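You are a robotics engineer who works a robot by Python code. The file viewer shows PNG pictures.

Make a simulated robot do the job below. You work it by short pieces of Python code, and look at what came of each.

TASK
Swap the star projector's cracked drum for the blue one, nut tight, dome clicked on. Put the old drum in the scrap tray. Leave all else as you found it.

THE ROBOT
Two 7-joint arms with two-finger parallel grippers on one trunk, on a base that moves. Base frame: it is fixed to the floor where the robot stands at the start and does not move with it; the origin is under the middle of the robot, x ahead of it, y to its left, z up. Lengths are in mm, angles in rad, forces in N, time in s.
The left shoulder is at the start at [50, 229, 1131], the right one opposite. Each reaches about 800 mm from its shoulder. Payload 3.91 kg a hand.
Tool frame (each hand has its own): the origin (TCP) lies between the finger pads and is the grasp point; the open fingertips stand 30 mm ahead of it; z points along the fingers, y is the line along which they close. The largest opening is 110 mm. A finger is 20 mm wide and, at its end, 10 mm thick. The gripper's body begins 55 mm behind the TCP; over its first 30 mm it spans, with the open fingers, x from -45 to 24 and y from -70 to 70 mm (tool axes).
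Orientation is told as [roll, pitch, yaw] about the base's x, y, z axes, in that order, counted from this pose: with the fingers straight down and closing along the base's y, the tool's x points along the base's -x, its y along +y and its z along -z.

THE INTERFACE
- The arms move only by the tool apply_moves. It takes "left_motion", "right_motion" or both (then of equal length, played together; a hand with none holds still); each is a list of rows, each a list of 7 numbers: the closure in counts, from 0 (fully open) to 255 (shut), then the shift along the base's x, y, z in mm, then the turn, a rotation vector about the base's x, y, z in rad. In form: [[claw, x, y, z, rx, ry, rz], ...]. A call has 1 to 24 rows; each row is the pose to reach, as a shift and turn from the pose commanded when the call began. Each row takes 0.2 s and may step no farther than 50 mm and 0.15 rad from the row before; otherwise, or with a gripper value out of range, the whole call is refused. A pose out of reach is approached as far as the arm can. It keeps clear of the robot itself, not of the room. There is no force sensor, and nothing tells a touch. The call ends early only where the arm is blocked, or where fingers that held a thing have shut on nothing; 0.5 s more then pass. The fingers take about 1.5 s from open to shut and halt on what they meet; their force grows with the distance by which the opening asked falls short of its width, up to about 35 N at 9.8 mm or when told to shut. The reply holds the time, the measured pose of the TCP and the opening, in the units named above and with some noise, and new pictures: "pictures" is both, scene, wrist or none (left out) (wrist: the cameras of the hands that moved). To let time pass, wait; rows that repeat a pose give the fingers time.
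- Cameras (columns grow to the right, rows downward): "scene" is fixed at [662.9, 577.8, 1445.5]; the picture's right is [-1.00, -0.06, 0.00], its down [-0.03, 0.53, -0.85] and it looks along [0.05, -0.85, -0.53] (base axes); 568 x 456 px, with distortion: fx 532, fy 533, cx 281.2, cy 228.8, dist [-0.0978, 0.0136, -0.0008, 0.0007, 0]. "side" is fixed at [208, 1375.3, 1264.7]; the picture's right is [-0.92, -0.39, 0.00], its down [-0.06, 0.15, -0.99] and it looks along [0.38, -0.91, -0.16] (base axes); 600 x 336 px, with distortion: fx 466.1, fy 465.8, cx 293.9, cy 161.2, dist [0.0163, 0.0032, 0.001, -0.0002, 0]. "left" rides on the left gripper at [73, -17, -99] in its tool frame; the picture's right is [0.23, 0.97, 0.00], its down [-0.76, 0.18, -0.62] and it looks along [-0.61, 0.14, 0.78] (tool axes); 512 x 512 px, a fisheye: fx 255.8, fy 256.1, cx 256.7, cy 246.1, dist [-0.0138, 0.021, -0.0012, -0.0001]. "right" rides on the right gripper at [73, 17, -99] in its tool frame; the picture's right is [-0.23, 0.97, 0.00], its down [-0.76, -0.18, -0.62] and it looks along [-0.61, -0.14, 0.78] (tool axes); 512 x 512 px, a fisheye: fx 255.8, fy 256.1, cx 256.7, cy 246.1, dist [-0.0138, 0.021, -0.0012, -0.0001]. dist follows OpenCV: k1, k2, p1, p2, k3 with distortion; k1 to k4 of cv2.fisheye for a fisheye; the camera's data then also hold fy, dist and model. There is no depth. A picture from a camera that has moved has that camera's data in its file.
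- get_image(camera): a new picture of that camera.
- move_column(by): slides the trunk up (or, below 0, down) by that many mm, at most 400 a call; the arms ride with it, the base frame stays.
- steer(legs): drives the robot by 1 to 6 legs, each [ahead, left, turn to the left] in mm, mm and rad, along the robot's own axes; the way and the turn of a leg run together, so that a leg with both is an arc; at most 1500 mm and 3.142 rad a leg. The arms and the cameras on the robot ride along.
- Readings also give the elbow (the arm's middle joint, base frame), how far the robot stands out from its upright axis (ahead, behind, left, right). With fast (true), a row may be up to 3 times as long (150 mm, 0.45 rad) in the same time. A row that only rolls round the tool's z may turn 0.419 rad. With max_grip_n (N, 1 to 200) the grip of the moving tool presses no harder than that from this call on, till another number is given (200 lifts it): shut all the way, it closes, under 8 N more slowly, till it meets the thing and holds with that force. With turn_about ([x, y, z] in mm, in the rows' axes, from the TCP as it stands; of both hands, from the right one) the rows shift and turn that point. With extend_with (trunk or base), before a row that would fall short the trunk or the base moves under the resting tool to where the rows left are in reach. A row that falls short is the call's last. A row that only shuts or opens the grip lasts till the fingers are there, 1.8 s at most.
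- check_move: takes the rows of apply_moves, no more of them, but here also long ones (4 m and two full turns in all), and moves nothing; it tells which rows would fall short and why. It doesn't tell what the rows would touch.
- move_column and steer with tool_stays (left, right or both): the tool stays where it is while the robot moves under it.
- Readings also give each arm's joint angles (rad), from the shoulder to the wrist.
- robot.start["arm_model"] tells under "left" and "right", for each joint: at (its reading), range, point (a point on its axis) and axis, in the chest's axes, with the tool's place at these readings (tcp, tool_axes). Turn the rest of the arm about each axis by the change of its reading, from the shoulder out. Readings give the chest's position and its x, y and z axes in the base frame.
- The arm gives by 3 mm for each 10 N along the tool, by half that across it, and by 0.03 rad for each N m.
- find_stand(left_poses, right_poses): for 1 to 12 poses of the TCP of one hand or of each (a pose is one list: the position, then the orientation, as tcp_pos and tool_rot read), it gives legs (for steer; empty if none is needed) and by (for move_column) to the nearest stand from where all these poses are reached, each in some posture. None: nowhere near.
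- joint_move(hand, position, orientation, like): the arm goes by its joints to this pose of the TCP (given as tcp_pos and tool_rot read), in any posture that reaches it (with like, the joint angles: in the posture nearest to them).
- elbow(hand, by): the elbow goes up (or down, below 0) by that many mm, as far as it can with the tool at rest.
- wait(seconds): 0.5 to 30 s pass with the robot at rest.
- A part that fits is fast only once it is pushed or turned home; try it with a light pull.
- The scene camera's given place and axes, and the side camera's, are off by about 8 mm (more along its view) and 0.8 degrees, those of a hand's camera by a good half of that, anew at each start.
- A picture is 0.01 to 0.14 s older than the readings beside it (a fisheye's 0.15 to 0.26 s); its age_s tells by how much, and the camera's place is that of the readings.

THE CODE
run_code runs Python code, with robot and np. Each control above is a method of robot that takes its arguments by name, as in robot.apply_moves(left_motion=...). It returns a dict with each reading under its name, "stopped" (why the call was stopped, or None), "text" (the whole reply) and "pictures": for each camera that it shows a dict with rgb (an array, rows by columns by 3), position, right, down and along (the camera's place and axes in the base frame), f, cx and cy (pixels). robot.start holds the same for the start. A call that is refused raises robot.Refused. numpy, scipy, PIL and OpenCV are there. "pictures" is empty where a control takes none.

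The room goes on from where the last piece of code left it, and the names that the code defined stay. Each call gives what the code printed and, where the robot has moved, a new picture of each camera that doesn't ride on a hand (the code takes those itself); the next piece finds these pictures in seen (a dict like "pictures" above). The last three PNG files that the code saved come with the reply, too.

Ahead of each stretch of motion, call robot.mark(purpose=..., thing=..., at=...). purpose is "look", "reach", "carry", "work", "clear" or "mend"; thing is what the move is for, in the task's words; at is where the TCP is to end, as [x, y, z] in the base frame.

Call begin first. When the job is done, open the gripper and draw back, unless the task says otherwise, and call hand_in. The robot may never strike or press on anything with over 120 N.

Request:
begin()

```text
The code runs in /workdir/runs/start0.
time_s: 0.0
left_tcp_pos: [410.7, -70.2, 1040.0]
left_tool_rot: [0.0, 0.0, -0.001]
left_width: 110.0
left_joint angles: [1.667, 0.031, -1.368, 1.473, 1.648, -1.784, 1.461]
left_elbow: [358.8, 219.9, 1165.1]
right_tcp_pos: [282.7, -351.5, 1066.4]
right_tool_rot: [0.002, 0.0, 0.0]
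right_width: 109.8
right_joint angles: [0.836, 1.485, -0.3, 2.278, -1.248, 2.011, -2.313]
right_elbow: [89.4, -536.2, 1121.1]
trunk travel left (down, up): [-351.0, 152.0]
robot x, y, heading: [0.5, -2.0, -0.002]
stands out: [456.0, 295.0, 295.0, 603.0]
chest position: [1.0, -0.3, 1130.5]
chest axes: [[1.0, 0.0, 0.0], [0.0, 1.0, 0.0], [0.0, 0.0, 1.0]]
at 0 s; pictures: scene, side
```

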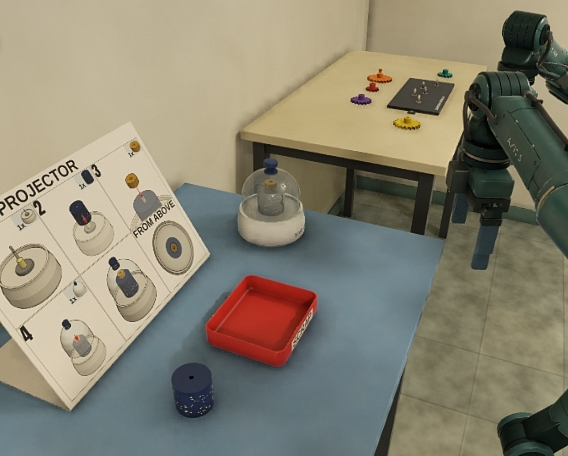

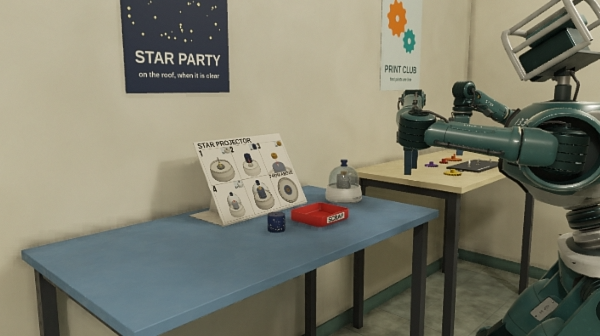

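```python
from PIL import Image
import cv2, json
print(robot.start.keys())
print(robot.start['arm_model'])
P={}
for c in ['scene','side','left','right']:
    r=robot.get_image(camera=c)
    P[c]=r['pictures'][c]
    print(c,{k:v for k,v in P[c].items() if k!='rgb'})
def crop(p,box,s,name):
    im=Image.fromarray(p['rgb'] if isinstance(p,dict) else p).crop(box)
    im=im.resize((int(im.width*s),int(im.height*s)),Image.LANCZOS); im.save(name)
crop(P['scene'],(0,110,230,420),4,'a.png')
crop(P['left'],(0,0,512,512),2,'b.png')
crop(P['right'],(0,0,512,512),2,'c.png')
```

```text
dict_keys(['stopped', 'text', 'time_s', 'left_tcp_pos', 'left_tool_rot', 'left_width', 'left_joint angles', 'left_elbow', 'right_tcp_pos', 'right_tool_rot', 'right_width', 'right_joint angles', 'right_elbow', 'trunk travel left (down, up)', 'robot x, y, heading', 'stands out', 'chest position', 'chest axes', 'pictures', 'arm_model'])
{'left': {'at': [1.66679, 0.03054, -1.36834, 1.47306, 1.64829, -1.78373, 1.46119], 'range': [[-1.15192, 2.96706], [-0.40143, 2.56563], [-2.56563, 2.56563], [0.03491, 2.51327], [-2.86234, 2.86234], [-2.00713, 2.00713], [-3.00197, 3.00197]], 'point': [[50.0, 164.6, 0.0], [50.0, 229.0, 0.0], [142.5, 231.8, 8.9], [358.6, 218.9, 33.7], [388.8, 128.2, 55.6], [410.7, -70.0, 98.7], [410.7, -70.0, 43.7]], 'axis': [[0.0, -1.0, 0.0], [-0.0958, 0.0, 0.9954], [-0.9949, -0.0306, -0.0958], [0.1, -0.201, -0.9745], [-0.1076, 0.9715, -0.2114], [-0.9939, -0.11, 0.0001], [0.0001, 0.0001, 1.0]], 'slides': [False, False, False, False, False, False, False], 'tcp': [410.7, -70.0, -91.3], 'tool_axes': [[-1.0, -0.0007, 0.0001], [-0.0007, 1.0, -0.0001], [-0.0001, -0.0001, -1.0]]}, 'right': {'at': [0.83514, 1.48493, -0.30055, 2.27818, -1.24704, 2.00992, -2.31343], 'range': [[-1.15192, 2.96706], [-0.40143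, 2.56563], [-2.56563, 2.56563], [0.03491, 2.51327], [-2.86234, 2.86234], [-2.00713, 2.00713], [-3.00197, 3.00197]], 'point': [[50.0, -164.6, 0.0], [50.0, -229.0, 0.0], [55.9, -321.7, -5.4], [86.9, -537.4, -7.6], [157.8, -488.2, 38.9], [282.6, -352.1, 125.7], [282.6, -352.1, 70.7]], 'axis': [[0.0, -1.0, 0.0], [-0.671, 0.0, -0.7414], [0.0636, -0.9963, -0.0575], [-0.5069, -0.0819, 0.8581], [0.612, 0.6668, 0.4252], [-0.7367, 0.6762, 0.0], [0.0, 0.0, -1.0]], 'slides': [False, False, False, False, False, False, False], 'tcp': [282.6, -352.1, -64.3], 'tool_axes': [[-1.0, 0.0, 0.0], [0.0, 1.0, 0.0], [0.0, 0.0, -1.0]]}}
scene {'position': array([ 662.9,  577.8, 1445.5]), 'right': array([-0.9984, -0.0565,  0.    ]), 'down': array([-0.03  ,  0.5299, -0.8475]), 'along': array([ 0.0479, -0.8462, -0.5307]), 'f': 532.0, 'cx': 281.2, 'cy': 228.8, 'fy': 533.0, 'dist': array([-0.0978,  0.0136, -0.0008,  0.0007,  0.    ]), 'model': 'radial', 'age_s': 0.098}
side {'position': array([ 208. , 1375.3, 1264.7]), 'right': array([-0.9229, -0.3851,  0.    ]), 'down': array([-0.0622,  0.1491, -0.9869]), 'along': array([ 0.38  , -0.9108, -0.1616]), 'f': 466.1, 'cx': 293.9, 'cy': 161.2, 'fy': 465.8, 'dist': array([ 0.0163,  0.0032,  0.001 , -0.0002,  0.    ]), 'model': 'radial', 'age_s': 0.036}
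left {'position': array([ 337.8,  -86.8, 1138.8]), 'right': array([-2.274e-01,  9.738e-01,  7.000e-04]), 'down': array([0.7612, 0.1773, 0.6239]), 'along': array([ 0.6074,  0.1424, -0.7814]), 'f': 255.8, 'cx': 256.7, 'cy': 246.1, 'fy': 256.1, 'dist': array([-0.0138,  0.021 , -0.0012, -0.0001]), 'model': 'fisheye', 'age_s': 0.192}
right {'position': array([ 209.3, -335.3, 1165.2]), 'right': array([2.269e-01, 9.739e-01, 6.000e-04]), 'down': array([ 0.7611, -0.1778,  0.6238]), 'along': array([ 0.6076, -0.1411, -0.7816]), 'f': 255.8, 'cx': 256.7, 'cy': 246.1, 'fy': 256.1, 'dist': array([-0.0138,  0.021 , -0.0012, -0.0001]), 'model': 'fisheye', 'age_s': 0.202}
at 0 s; pictures: a.png, b.png, c.png
```

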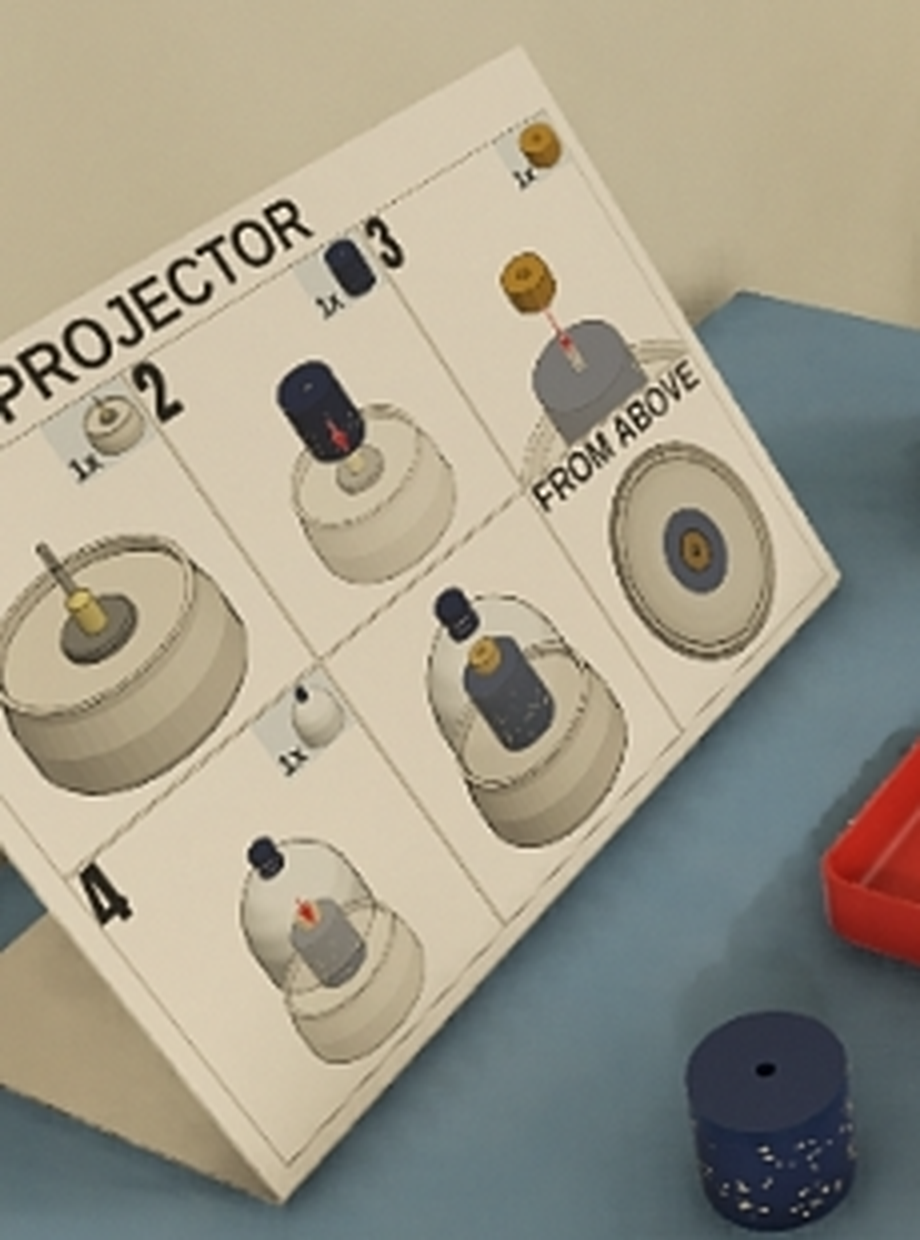

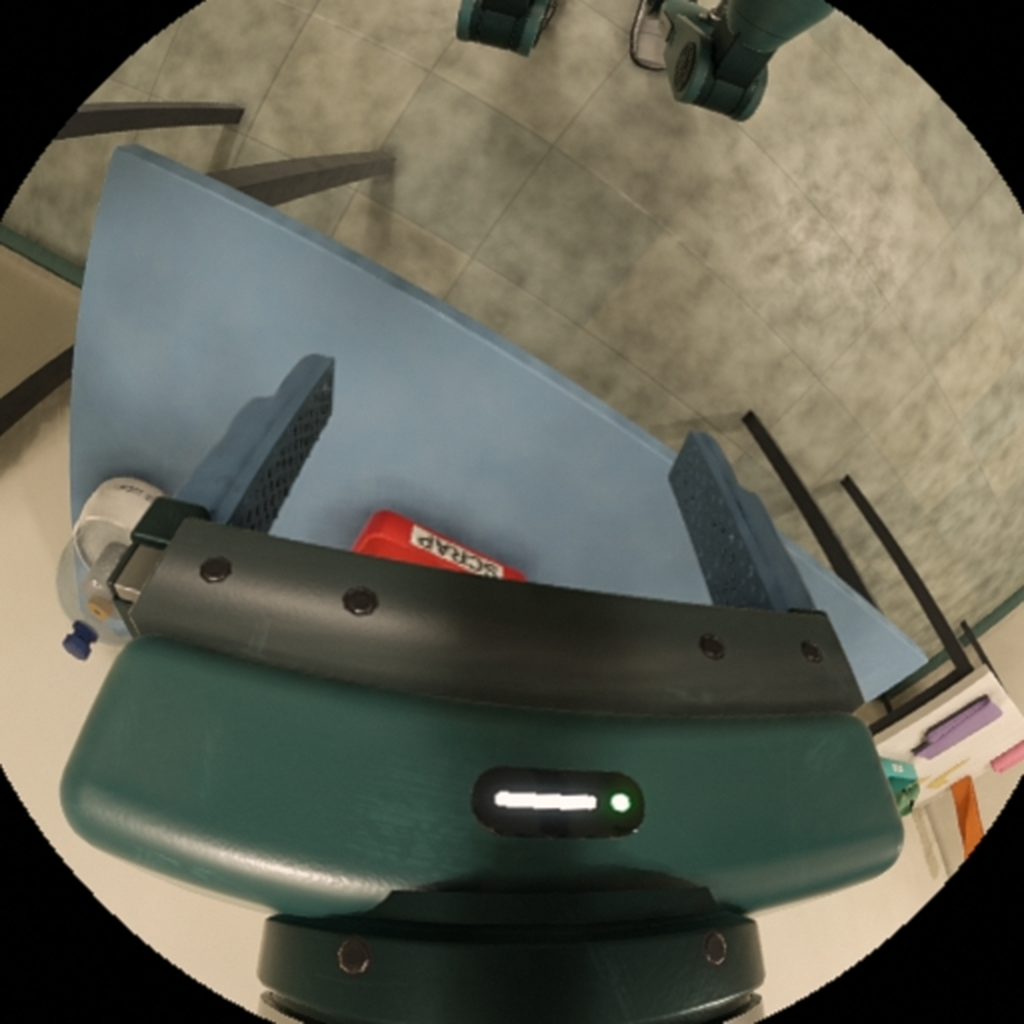

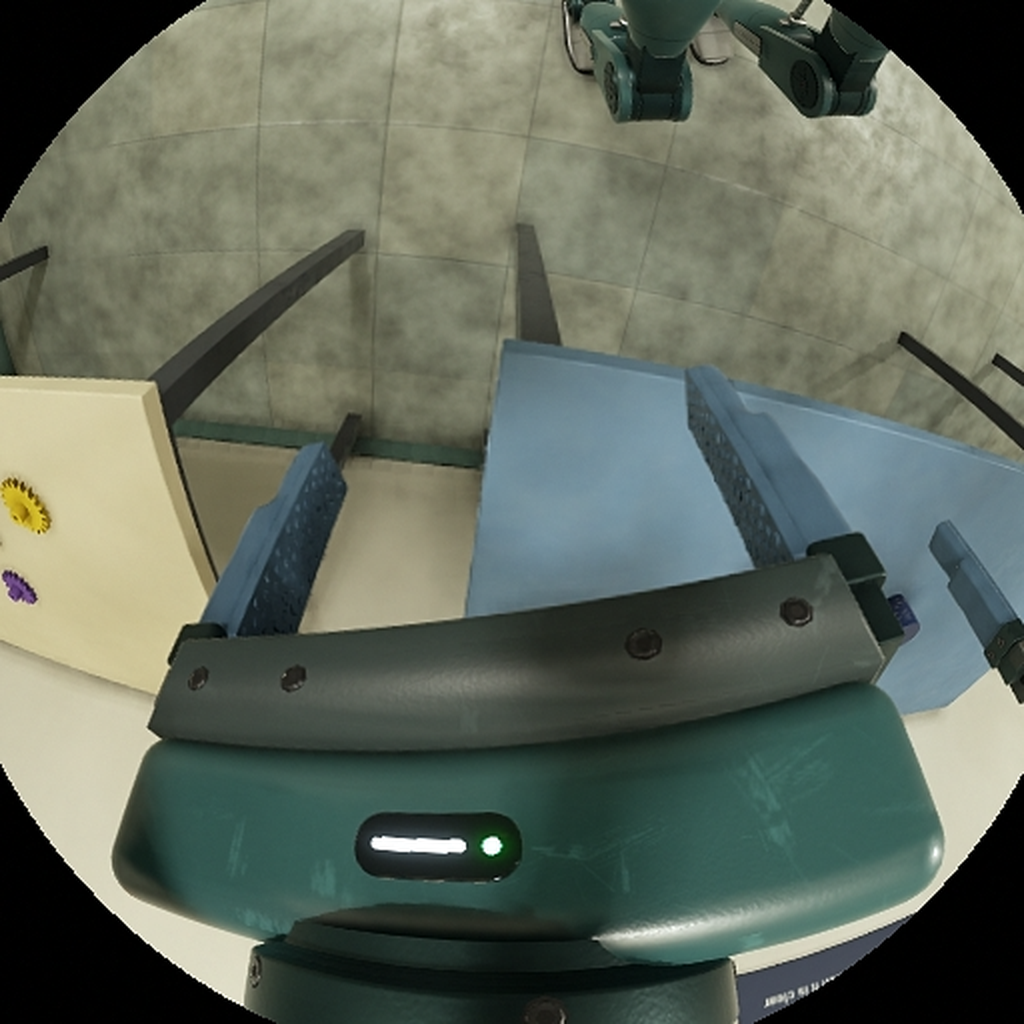

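```python
def avg(c,n=6):
    ims=[]
    for i in range(n):
        p=robot.get_image(camera=c)['pictures'][c]; ims.append(p['rgb'].astype(float))
    p=dict(p); p['rgb']=np.clip(np.mean(ims,0)+.5,0,255).astype(np.uint8); return p
def K(p): return np.array([[p['f'],0,p['cx']],[0,p['fy'],p['cy']],[0,0,1.]])
def Rc(p): return np.array([p['right'],p['down'],p['along']]).T
def ray(p,u,v):
    pt=np.array([[[u,v]]],float)
    if p['model']=='fisheye': q=cv2.fisheye.undistortPoints(pt,K(p),np.array(p['dist'],float))
    else: q=cv2.undistortPoints(pt,K(p),np.array(p['dist'],float))
    d=Rc(p)@np.array([q[0,0,0],q[0,0,1],1]); return np.array(p['position'],float),d/np.linalg.norm(d)
def proj(p,X):
    X=np.atleast_2d(np.array(X,float)); c=(X-p['position'])@Rc(p)
    if p['model']=='fisheye':
        r=np.hypot(c[:,0],c[:,1]); th=np.arctan2(r,c[:,2]); k=p['dist']
        td=th*(1+k[0]*th**2+k[1]*th**4+k[2]*th**6+k[3]*th**8)
        return np.c_[p['cx']+p['f']*td*c[:,0]/r,p['cy']+p['fy']*td*c[:,1]/r]
    return cv2.projectPoints(c,np.zeros(3),np.zeros(3),K(p),np.array(p['dist'],float))[0][:,0]
def tri(*obs):
    A=np.zeros((3,3));b=np.zeros(3);rs=[]
    for p,u,v in obs:
        o,d=ray(p,u,v);M=np.eye(3)-np.outer(d,d);A+=M;b+=M@o;rs.append((o,M))
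    X=np.linalg.solve(A,b);return X.round(1),[round(float(np.linalg.norm(M@(X-o))),1) for o,M in rs]
def onz(p,u,v,z):
    o,d=ray(p,u,v);return (o+d*(z-o[2])/d[2]).round(1)
from PIL import ImageDraw
def crop(p,box,s,name,grid=10,pts=None):
    im=Image.fromarray(p['rgb'] if isinstance(p,dict) else p).crop(box)
    im=im.resize((int(im.width*s),int(im.height*s)),Image.BICUBIC)
    d=ImageDraw.Draw(im)
    if grid:
        for u in range(-(-box[0]//grid)*grid,box[2],grid):
            x=(u-box[0]+.5)*s; d.line([(x,0),(x,8)],fill=(255,255,0)); d.text((x+2,8),str(u),fill=(255,255,0))
        for v in range(-(-box[1]//grid)*grid,box[3],grid):
            y=(v-box[1]+.5)*s; d.line([(0,y),(8,y)],fill=(255,255,0)); d.text((10,y-5),str(v),fill=(255,255,0))
    if pts is not None:
        for u,v in pts:
            x=(u-box[0]+.5)*s;y=(v-box[1]+.5)*s; d.ellipse([x-1,y-1,x+1,y+1],fill=(255,0,255))
    im.save(name)
S0=avg('scene',10);D0=avg('side',10);L0=avg('left');R0=avg('right')
crop(S0,(220,145,330,255),9,'a.png')
crop(D0,(255,145,375,240),9,'b.png')
crop(L0,(15,225,105,340),9,'c.png')
```

```text
at 0 s; pictures: a.png, b.png, c.png
```

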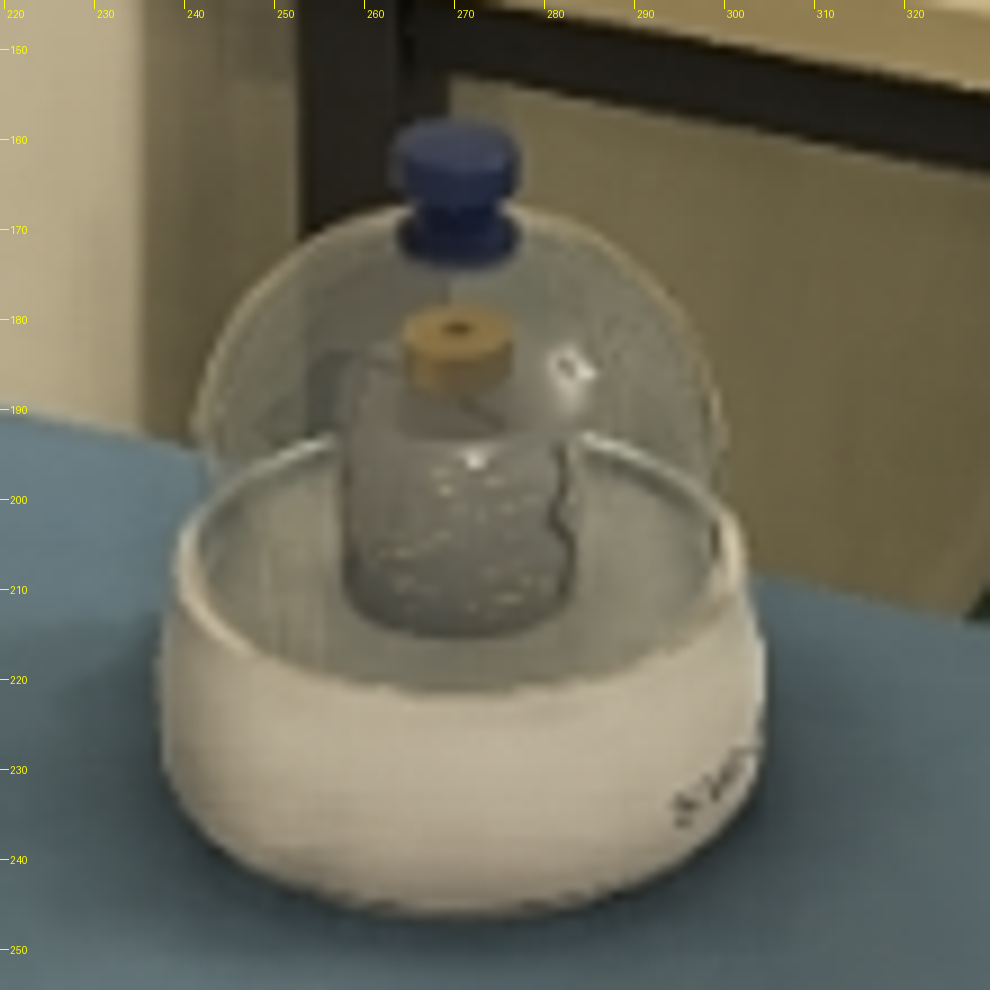

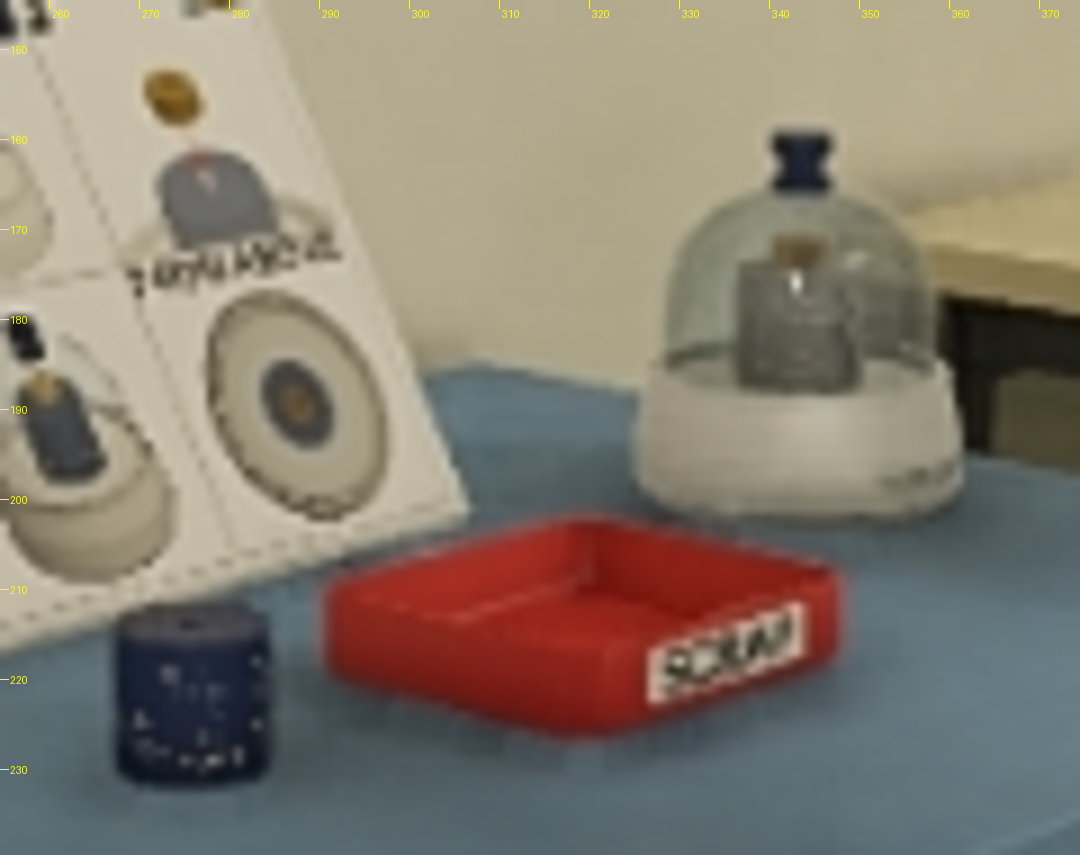

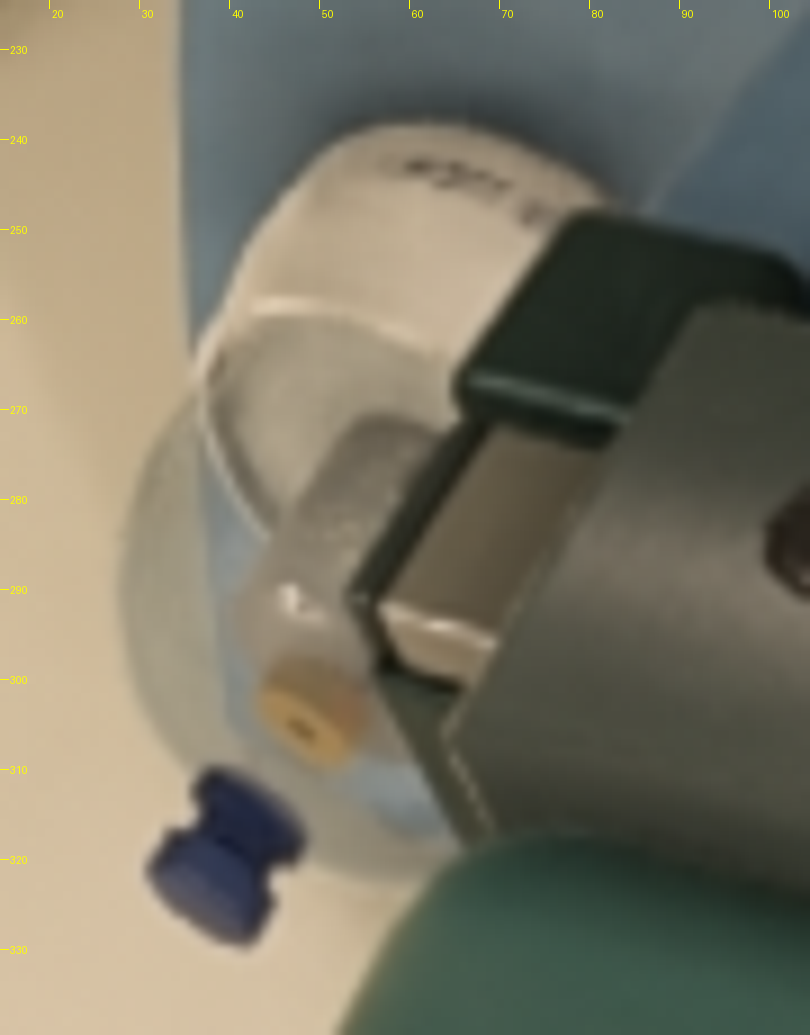

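```python
print('knob top',tri((S0,270.2,160.8),(D0,343.6,159.5),(L0,36.5,325.3)))
print('nut top',tri((S0,270.4,181),(D0,343.3,171),(L0,48,305.3)))
print('knob top',tri((S0,270.2,160.8),(L0,36.5,325.3)))
print('nut top',tri((S0,270.4,181),(L0,48,305.3)))
crop(S0,(160,225,460,456),4,'a.png',grid=20)
crop(D0,(180,80,460,260),4,'b.png',grid=20)
crop(L0,(40,60,300,300),4,'c.png',grid=20)
```

```text
knob top (array([ 740.4, -412.4,  974.2]), [11.9, 6.9, 7.0])
nut top (array([ 740.2, -412.3,  926.7]), [13.1, 6.3, 8.3])
knob top (array([ 741.1, -410.1,  978.3]), [9.0, 9.0])
nut top (array([ 740.3, -409.4,  931.1]), [10.4, 10.4])
at 0 s; pictures: a.png, b.png, c.png
```

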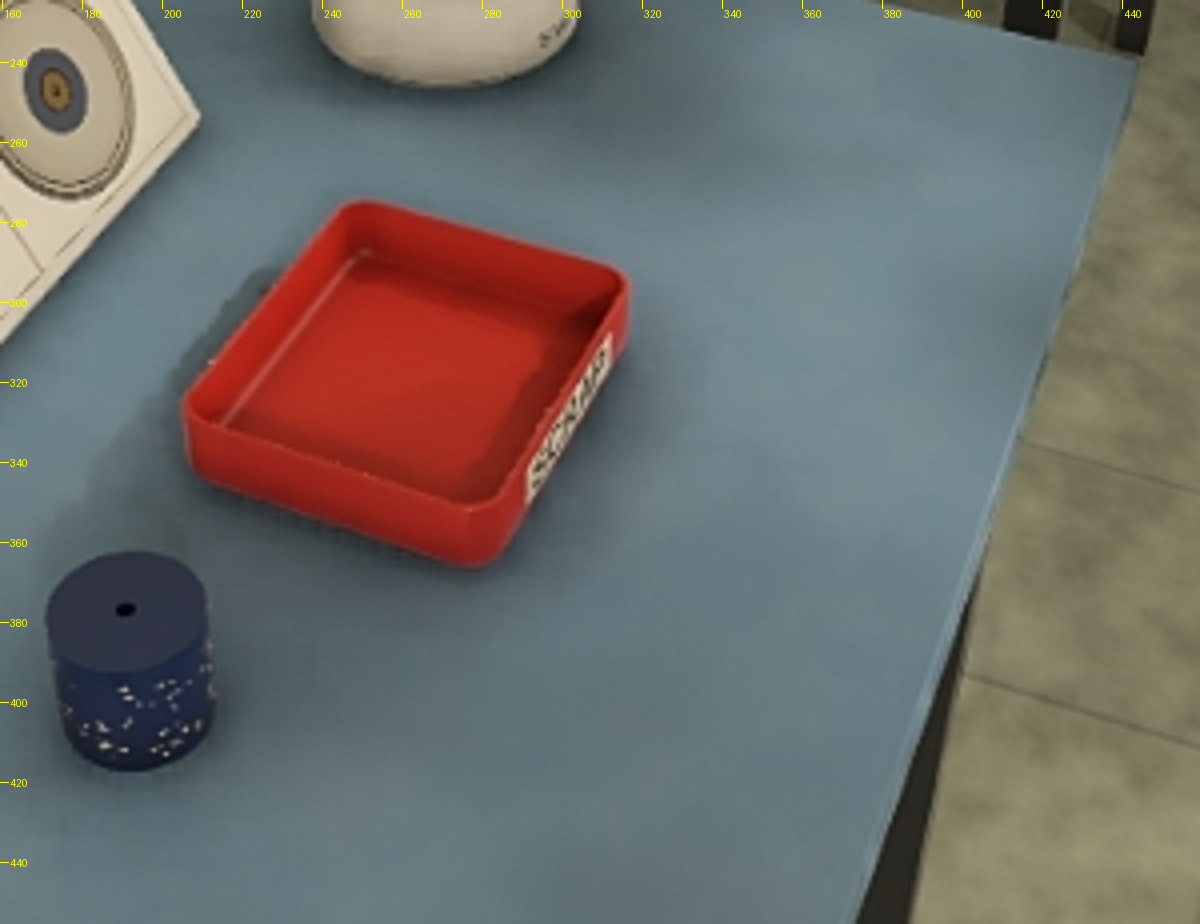

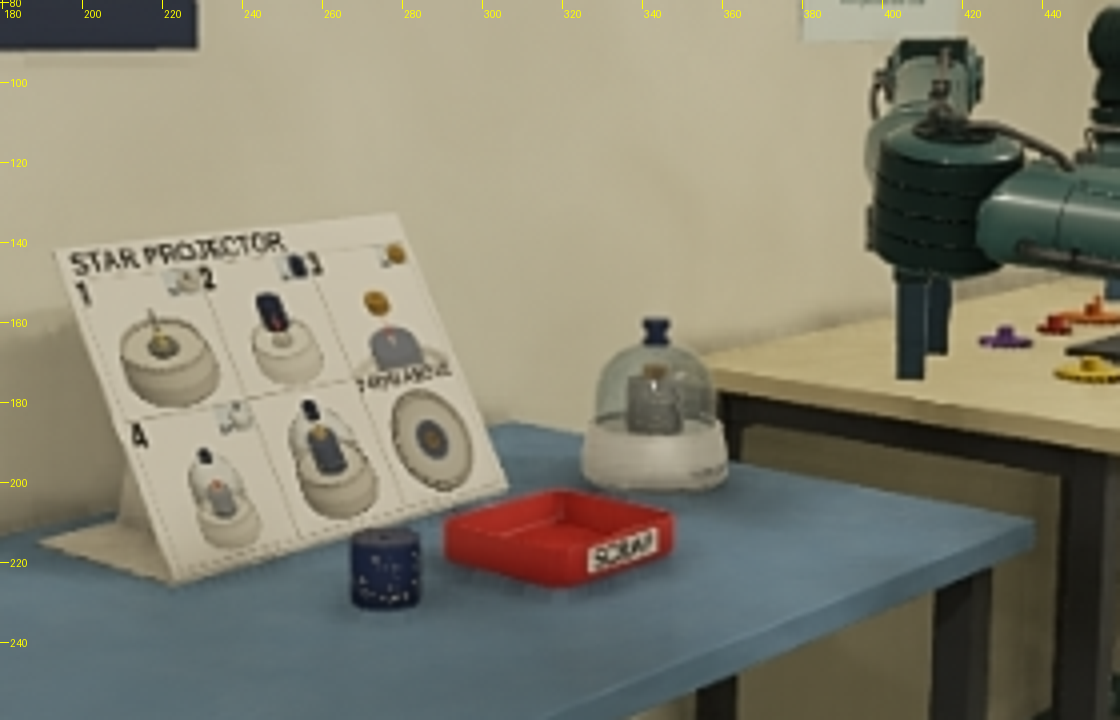

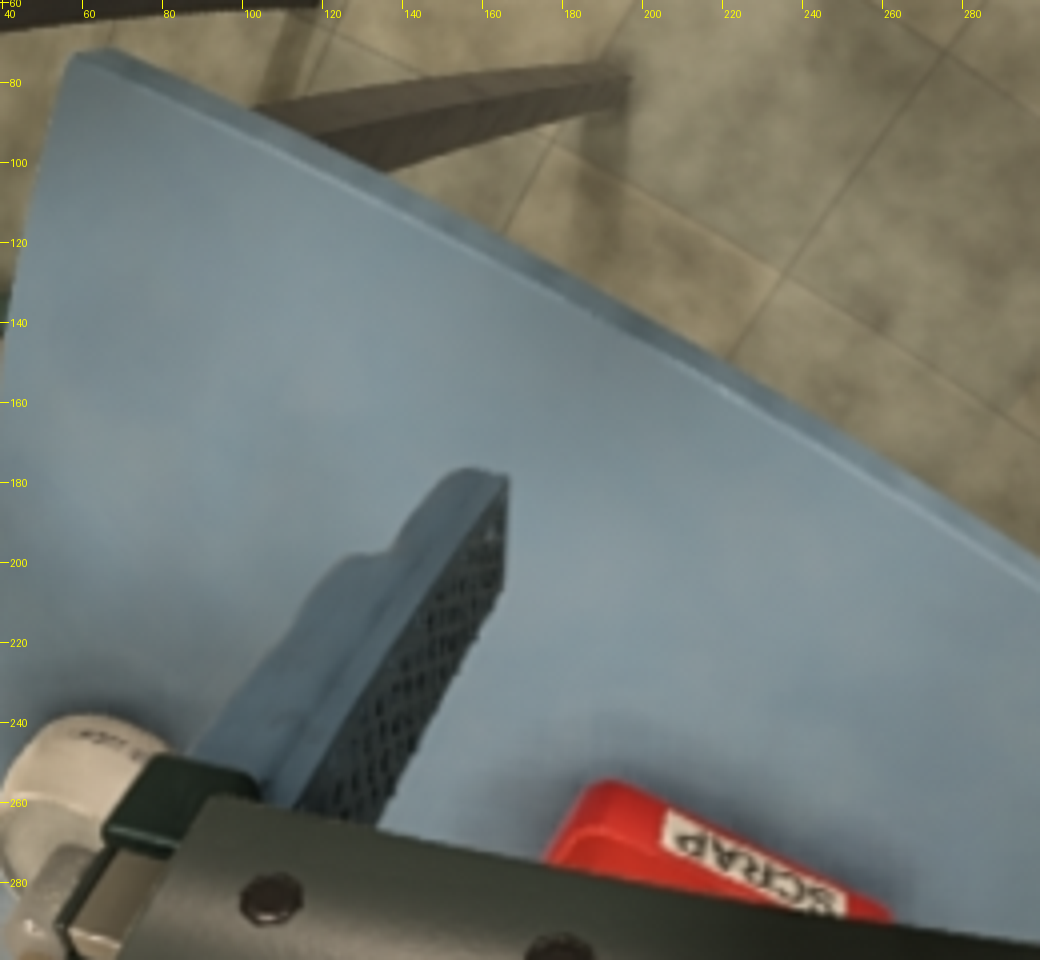

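```python
from scipy.spatial.transform import Rotation as Rot
R00=np.diag([-1.,1,-1])
def Rt(rpy): return Rot.from_euler('xyz',rpy).as_matrix()@R00
st=robot.start
def tips(pos,rot,w):
    R=Rt(rot);o=[]
    for s in(-1,1):
        for x in(-10,10):
            for y in (w/2,w/2+10): o.append(np.array(pos)+R@np.array([x,s*y,30]))
    return np.array(o)
TL=tips(st['left_tcp_pos'],st['left_tool_rot'],110);TR=tips(st['right_tcp_pos'],st['right_tool_rot'],110)
print(TL.round(1),proj(S0,TL).round(1),proj(D0,TL).round(1),proj(L0,TL).round(1),proj(R0,TR).round(1),proj(R0,TL).round(1),sep='\n')
crop(S0,(425,185,515,280),10,'a.png',pts=proj(S0,TL))
crop(D0,(390,130,490,220),10,'b.png',pts=np.r_[proj(D0,TL),proj(D0,TR)])
crop(R0,(130,150,512,340),3.5,'c.png',grid=20,pts=np.r_[proj(R0,TR),proj(R0,TL)])
```

```text
[[ 420.6 -125.2 1010. ]
 [ 420.6 -135.2 1010. ]
 [ 400.6 -125.2 1010. ]
 [ 400.6 -135.2 1010. ]
 [ 420.8  -15.2 1010. ]
 [ 420.8   -5.2 1010. ]
 [ 400.8  -15.2 1010. ]
 [ 400.8   -5.2 1010. ]]
[[463.2 231.2]
 [461.7 227.8]
 [476.  231.6]
 [474.4 228.2]
 [481.4 274. ]
 [483.2 278.4]
 [495.7 274.4]
 [497.8 278.8]]
[[413.5 165.7]
 [414.  165.3]
 [419.9 166.2]
 [420.4 165.7]
 [407.8 171.6]
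 [407.3 172.1]
 [414.7 172.1]
 [414.2 172.6]]
[[163.1 206. ]
 [147.9 203.4]
 [164.5 176. ]
 [148.3 173.5]
 [334.6 239.2]
 [347.6 242. ]
 [347.  213.8]
 [360.5 217.4]]
[[179.4 239.5]
 [166.3 242.3]
 [167.1 214.2]
 [153.6 217.8]
 [350.7 206.7]
 [365.9 204.2]
 [349.4 176.8]
 [365.6 174.4]]
[[474.8 269.2]
 [468.8 271. ]
 [480.2 256.4]
 [474.1 258.2]
 [528.5 251.6]
 [532.5 250.2]
 [534.2 239.8]
 [538.1 238.5]]
at 0 s; pictures: a.png, b.png, c.png
```

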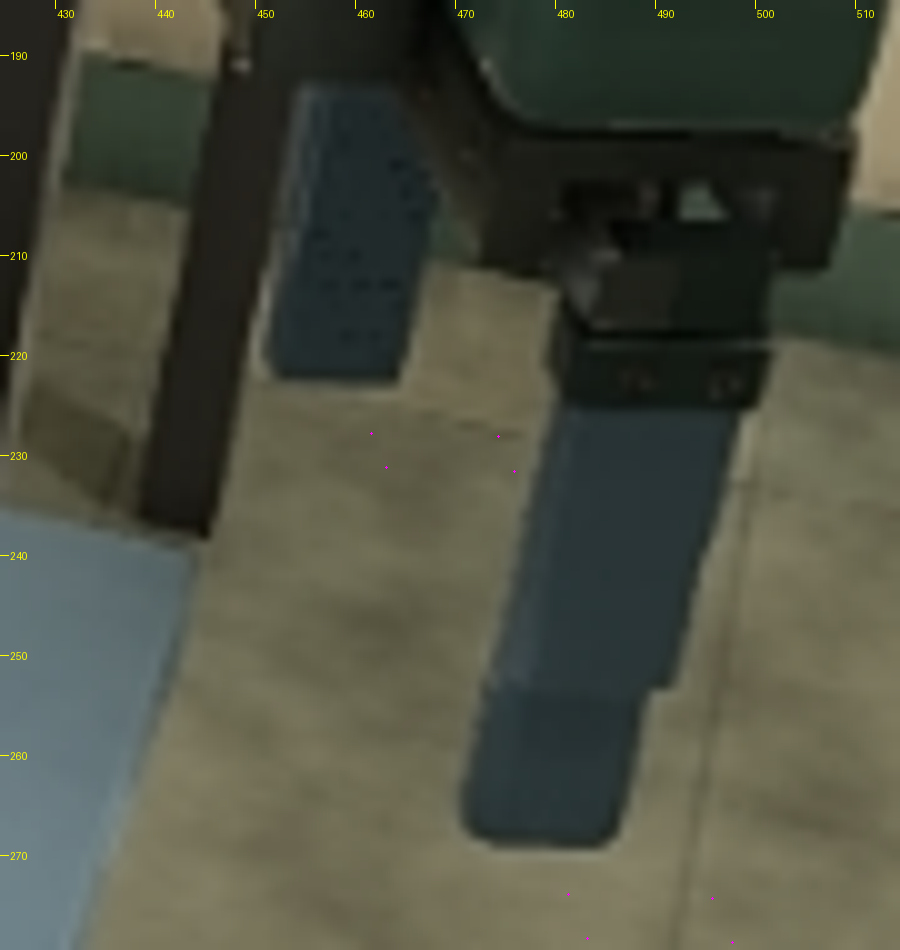

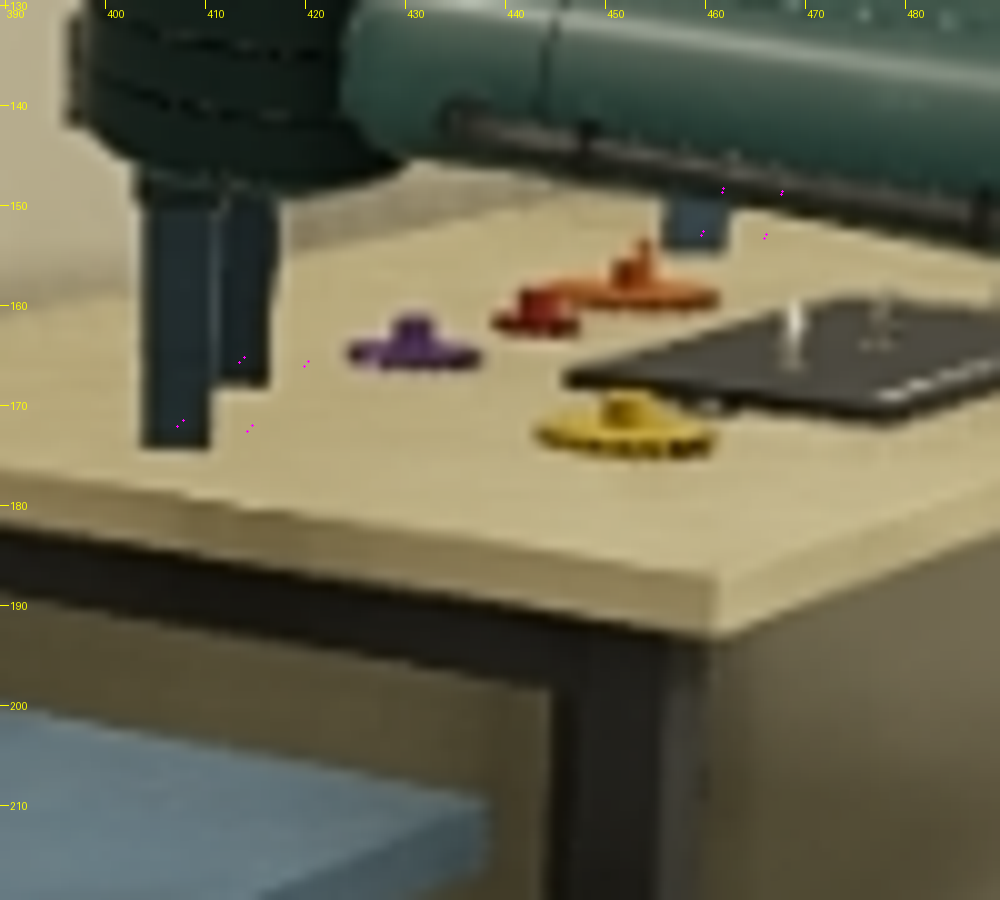

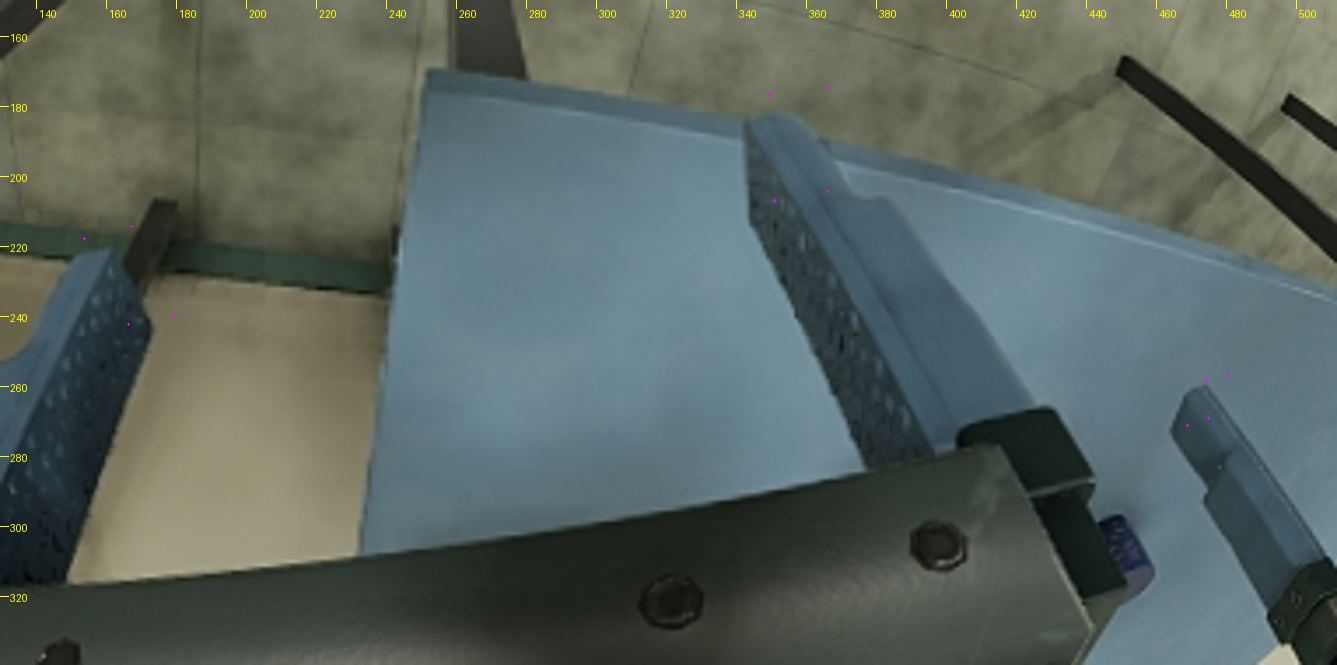

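```python
def multi(items,name):
    ims=[]
    for it in items:
        crop(*it[:3],'_t.png',**(it[3] if len(it)>3 else {})); ims.append(Image.open('_t.png').copy())
    W=sum(i.width for i in ims);H=max(i.height for i in ims)
    o=Image.new('RGB',(W,H));x=0
    for i in ims:o.paste(i,(x,0));x+=i.width
    import os;os.remove('_t.png');o.save(name)
multi([(L0,(135,165,190,220),12,dict(pts=proj(L0,TL))),(L0,(320,205,375,260),12,dict(pts=proj(L0,TL)))],'a.png')
multi([(R0,(135,205,190,260),12,dict(pts=proj(R0,TR))),(R0,(325,165,380,220),12,dict(pts=proj(R0,TR)))],'b.png')
multi([(R0,(0,170,110,320),6),(S0,(340,55,470,185),6)],'c.png')
```

```text
at 0 s; pictures: a.png, b.png, c.png
```

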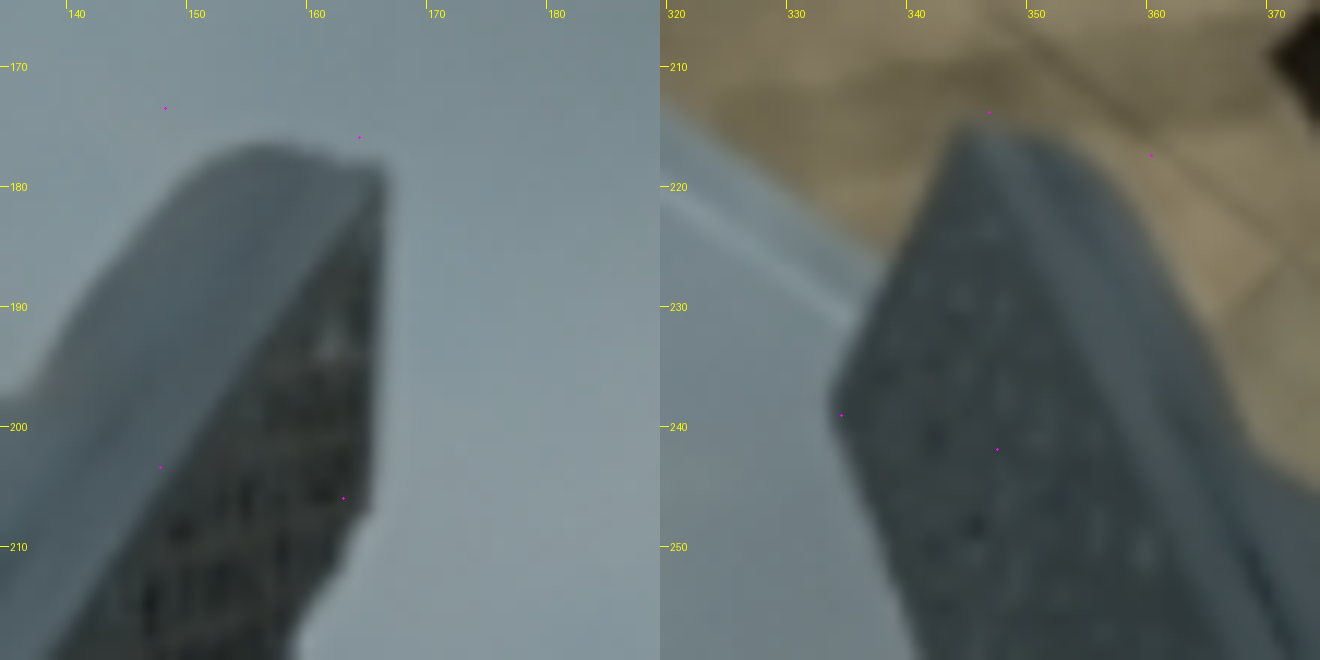

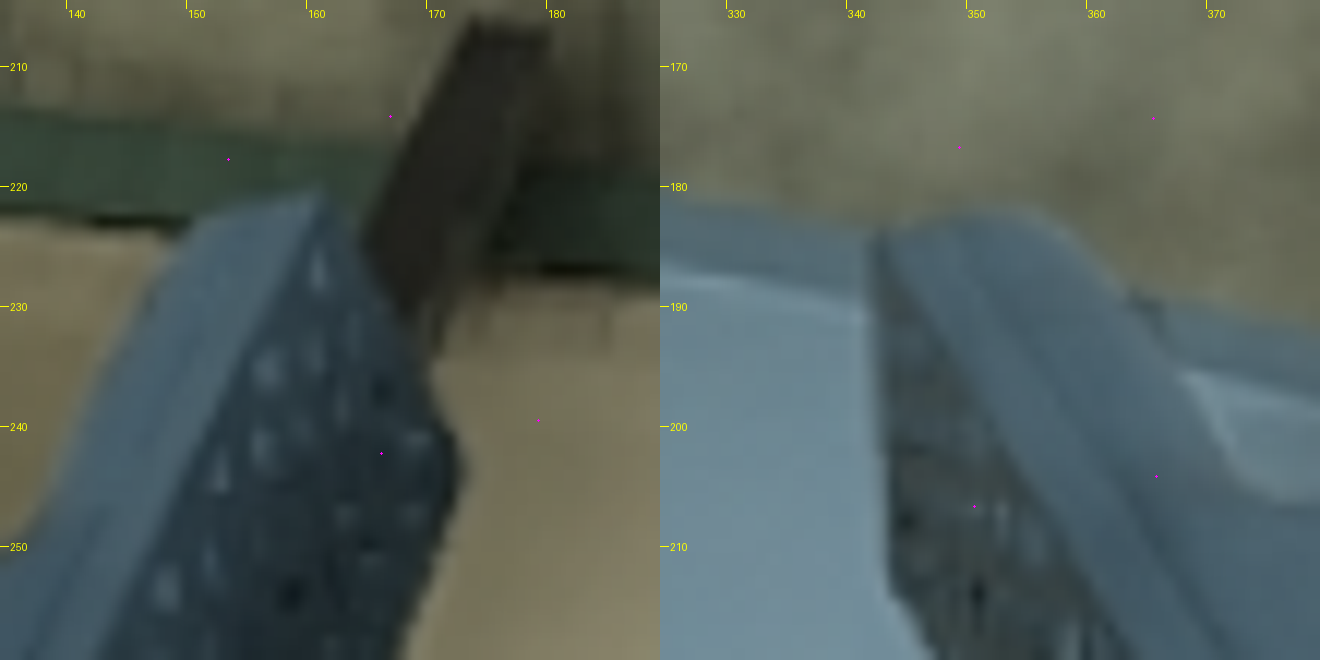

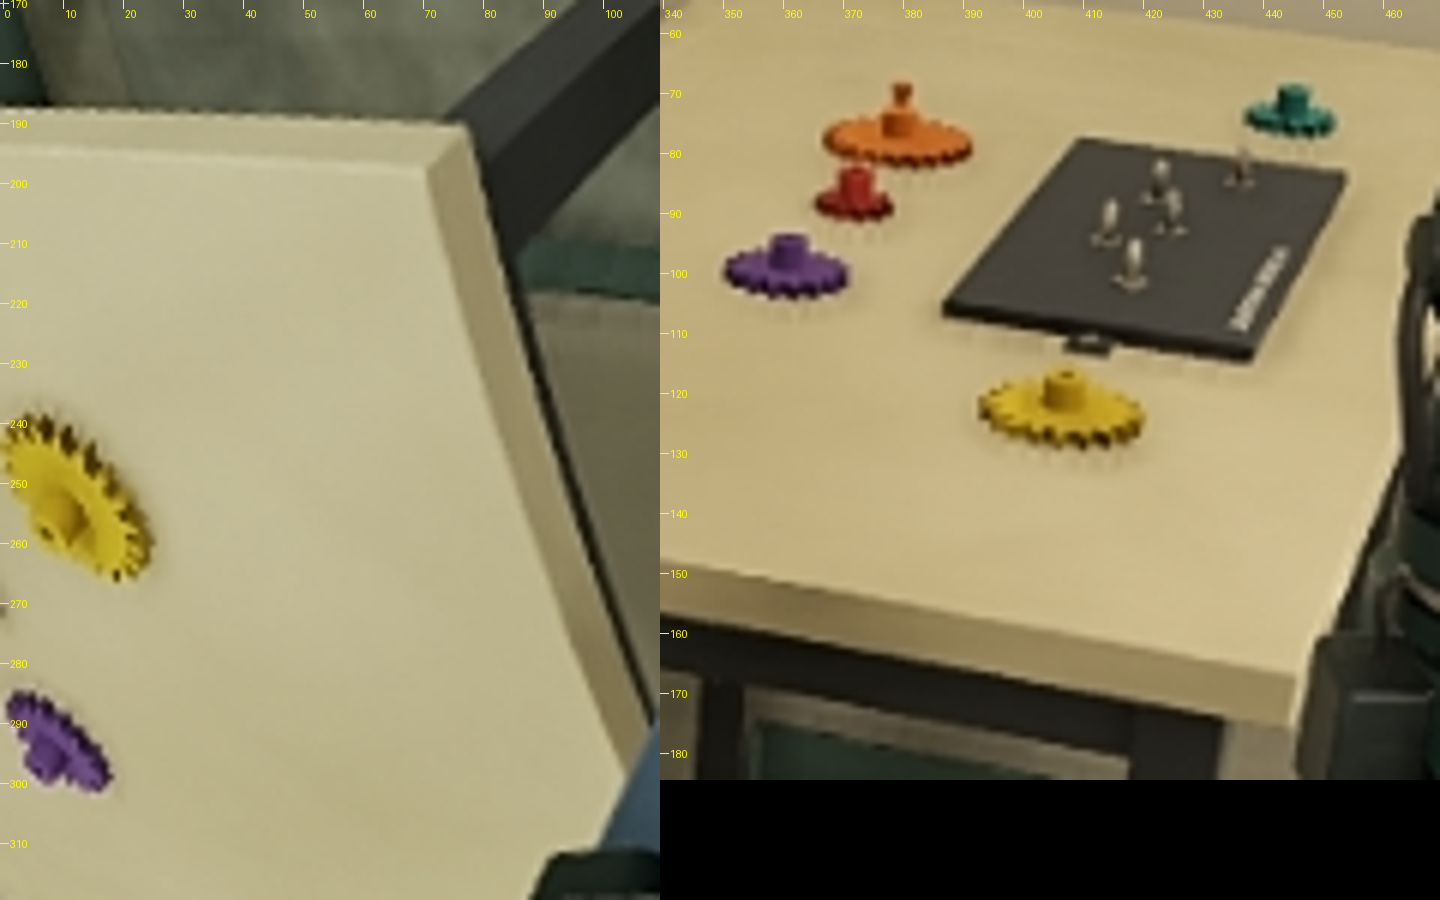

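```python
from scipy.optimize import least_squares
print(robot.get_image(camera='left').keys())
def avg(c,n=6):
    ps=[robot.get_image(camera=c)['pictures'][c] for i in range(n)]
    p=dict(ps[-1]); p['rgb']=np.clip(np.mean([q['rgb'].astype(float) for q in ps],0)+.5,0,255).astype(np.uint8)
    for k in('position','right','down','along'): p[k]=np.mean([q[k] for q in ps],0)
    p['cam']=c; return p
S0['cam']='scene';D0['cam']='side';L0=avg('left',8);R0=avg('right',8)
CAMS=['scene','side','left','right']
COR={c:np.zeros(6) for c in CAMS}
def cor(p,c=None):
    c=COR[p['cam']] if c is None else c
    R=Rc(p);q=dict(p);q['position']=p['position']+R@c[:3];R2=R@Rot.from_rotvec(c[3:]).as_matrix()
    q['right'],q['down'],q['along']=R2.T;return q
KN=[] # (pic, X, uv, sigma)
def toolpose(p): # tool pose from nominal hand-camera pose
    s=-1 if p['cam']=='left' else 1
    p0=L0 if s<0 else R0
    return None
KN+=[(L0,TL[0],(165.3,207.3),.6),(L0,TL[2],(167,177.8),.6),(L0,TL[4],(333.3,238.3),.6),(L0,TL[6],(344.5,214.3),.6)]
KN+=[(R0,TR[0],(173.5,243.5),.6),(R0,TR[2],(161.2,220),.6),(R0,TR[4],(343.5,213.5),.6),(R0,TR[6],(341.8,183.7),.6)]
KN+=[(S0,(TL[0]+TL[2])/2,(457.8,222.7),.7),(S0,(TL[5]+TL[7])/2,(478.8,269.4),.7),
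     (D0,(TL[5]+TL[7])/2,(407,174.3),.6),(D0,TL[2],(416.3,168.2),.6),(D0,(TR[5]+TR[7])/2,(459,154.7),.6),
     (R0,TL[2],(474.5,259),1.2)]
LM={'knob':[(S0,270.2,160.8),(D0,343.6,159.5),(L0,36.5,325.3)],
'nut':[(S0,270.4,181),(D0,343.3,171),(L0,48,305.3)],
'tc':[(S0,444,239.3),(D0,438,209.5),(L0,58,73),(R0,251,175.5)],
'yc':[(S0,445.3,167),(D0,461,187.3),(R0,70.3,198)],
'ygear':[(S0,407.2,116.8),(D0,452.3,168.8),(R0,7,258.3)],
'pgear':[(S0,361,94),(D0,431,161.3),(R0,6,298)],
'blue':[(S0,190.8,376.8),(D0,275.6,213.8)],
'card1':[(S0,209.8,253.5),(D0,306.8,201.5)],
'card2':[(S0,130,121.3),(D0,278.7,132.7)],
'card3':[(S0,70.7,410.5),(D0,223,225.5)],
'tfar':[(S0,184.5,182.5),(D0,306.5,184.8)],
}
def BA(verbose=True):
    names=list(LM);X0=[tri(*[(cor(o[0]),o[1],o[2]) for o in LM[n]])[0] for n in names]
    sig={'scene':[6,6,10,.01,.01,.01],'side':[6,6,10,.01,.01,.01],'left':[3,3,4,.006,.006,.006],'right':[3,3,4,.006,.006,.006]}
    def res(x,pr=False):
        C={c:x[6*i:6*i+6]*sig[c] for i,c in enumerate(CAMS)};r=list(x[:24])
        for p,X,uv,s in KN:
            e=proj(cor(p,C[p['cam']]),X)[0]-uv; r+=list(e/s)
            if pr: print('kn',p['cam'],e.round(1),end='; ')
        for j,n in enumerate(names):
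            X=x[24+3*j:27+3*j]
            if pr: print('\n',n,X.round(1),end=' ')
            for o in LM[n]:
                e=proj(cor(o[0],C[o[0]['cam']]),X)[0]-o[1:3]; r+=list(e/(o[3] if len(o)>3 else .5))
                if pr: print(o[0]['cam'],e.round(1),end=' ')
        return np.array(r)
    s=least_squares(res,np.r_[np.zeros(24),np.ravel(X0)],loss='soft_l1',f_scale=2)
    if verbose:res(s.x,True)
    for i,c in enumerate(CAMS): COR[c]=s.x[6*i:6*i+6]*sig[c]; print('\n',c,COR[c].round(4),end='')
    return {n:s.x[24+3*j:27+3*j] for j,n in enumerate(names)}
np.set_printoptions(suppress=True,linewidth=160)
W=BA()
```

```text
dict_keys(['stopped', 'text', 'taken', 'pictures'])
kn left [ 0.3 -0.3]; kn left [-0.  0.]; kn left [-0.4  0.6]; kn left [ 0.2 -0.2]; kn right [0.2 0.9]; kn right [ 0.1 -0.1]; kn right [-0.3 -0.6]; kn right [ 0.  -0.2]; kn scene [0.4 0. ]; kn scene [-0.2 -0.1]; kn side [ 0.2 -0. ]; kn side [ 0.  -0.3]; kn side [-0.1  0. ]; kn right [0.7 1. ]; 
 knob [ 720.1 -395.6  979.8] scene [ 0.  -0.2] side [-0.  -0.1] left [ 0.1 -0.1] 
 nut [ 720.2 -396.1  933. ] scene [-0.1  0.2] side [ 0.1 -0.1] left [-0.1  0.1] 
 tc [ 348.4 -370.1  816.7] scene [-0.1  0.4] side [0.3 0.1] left [-0.3 -0.1] right [0.1 0.1] 
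 yc [ 286.  -666.8  845.5] scene [-0.1 -0.1] side [-0.  -0.1] right [ 0.  -0.1] 
 ygear [ 341.7 -954.1  871.6] scene [ 0.1 -0.2] side [-0.2  0.3] right [ 0. -0.] 
 pgear [  463.4 -1158.8   870.6] scene [0.2 0. ] side [-0.3  0.2] right [-0.1  0.1] 
 blue [803.8  76.9 870.2] scene [ 0. -0.] side [-0.1  0. ] 
 card1 [ 837.5 -290.5  821. ] scene [ 0. -0.] side [-0.1  0. ] 
 card2 [ 976.4 -335.6 1083.7] scene [ 0.1 -0. ] side [-0.2  0.1] 
 card3 [978.3 108.9 821.6] scene [ 0.1 -0. ] side [-0.1 -0. ] 
 tfar [ 951.  -595.3  819.7] scene [-0.3  0.2] side [ 0.7 -0.2] 
 scene [ 6.391   4.0724 -1.179  -0.0099  0.0122  0.0047]
 side [ 2.7304 -4.6045 -5.9606  0.0022  0.0045  0.0056]
 left [ 0.8634  1.0758 -4.2033  0.0057 -0.0056  0.0024]
 right [ 3.2687 -3.9826 -1.8734 -0.0037  0.0073 -0.0034]
at 0 s; pictures: none, as the robot has not moved
```

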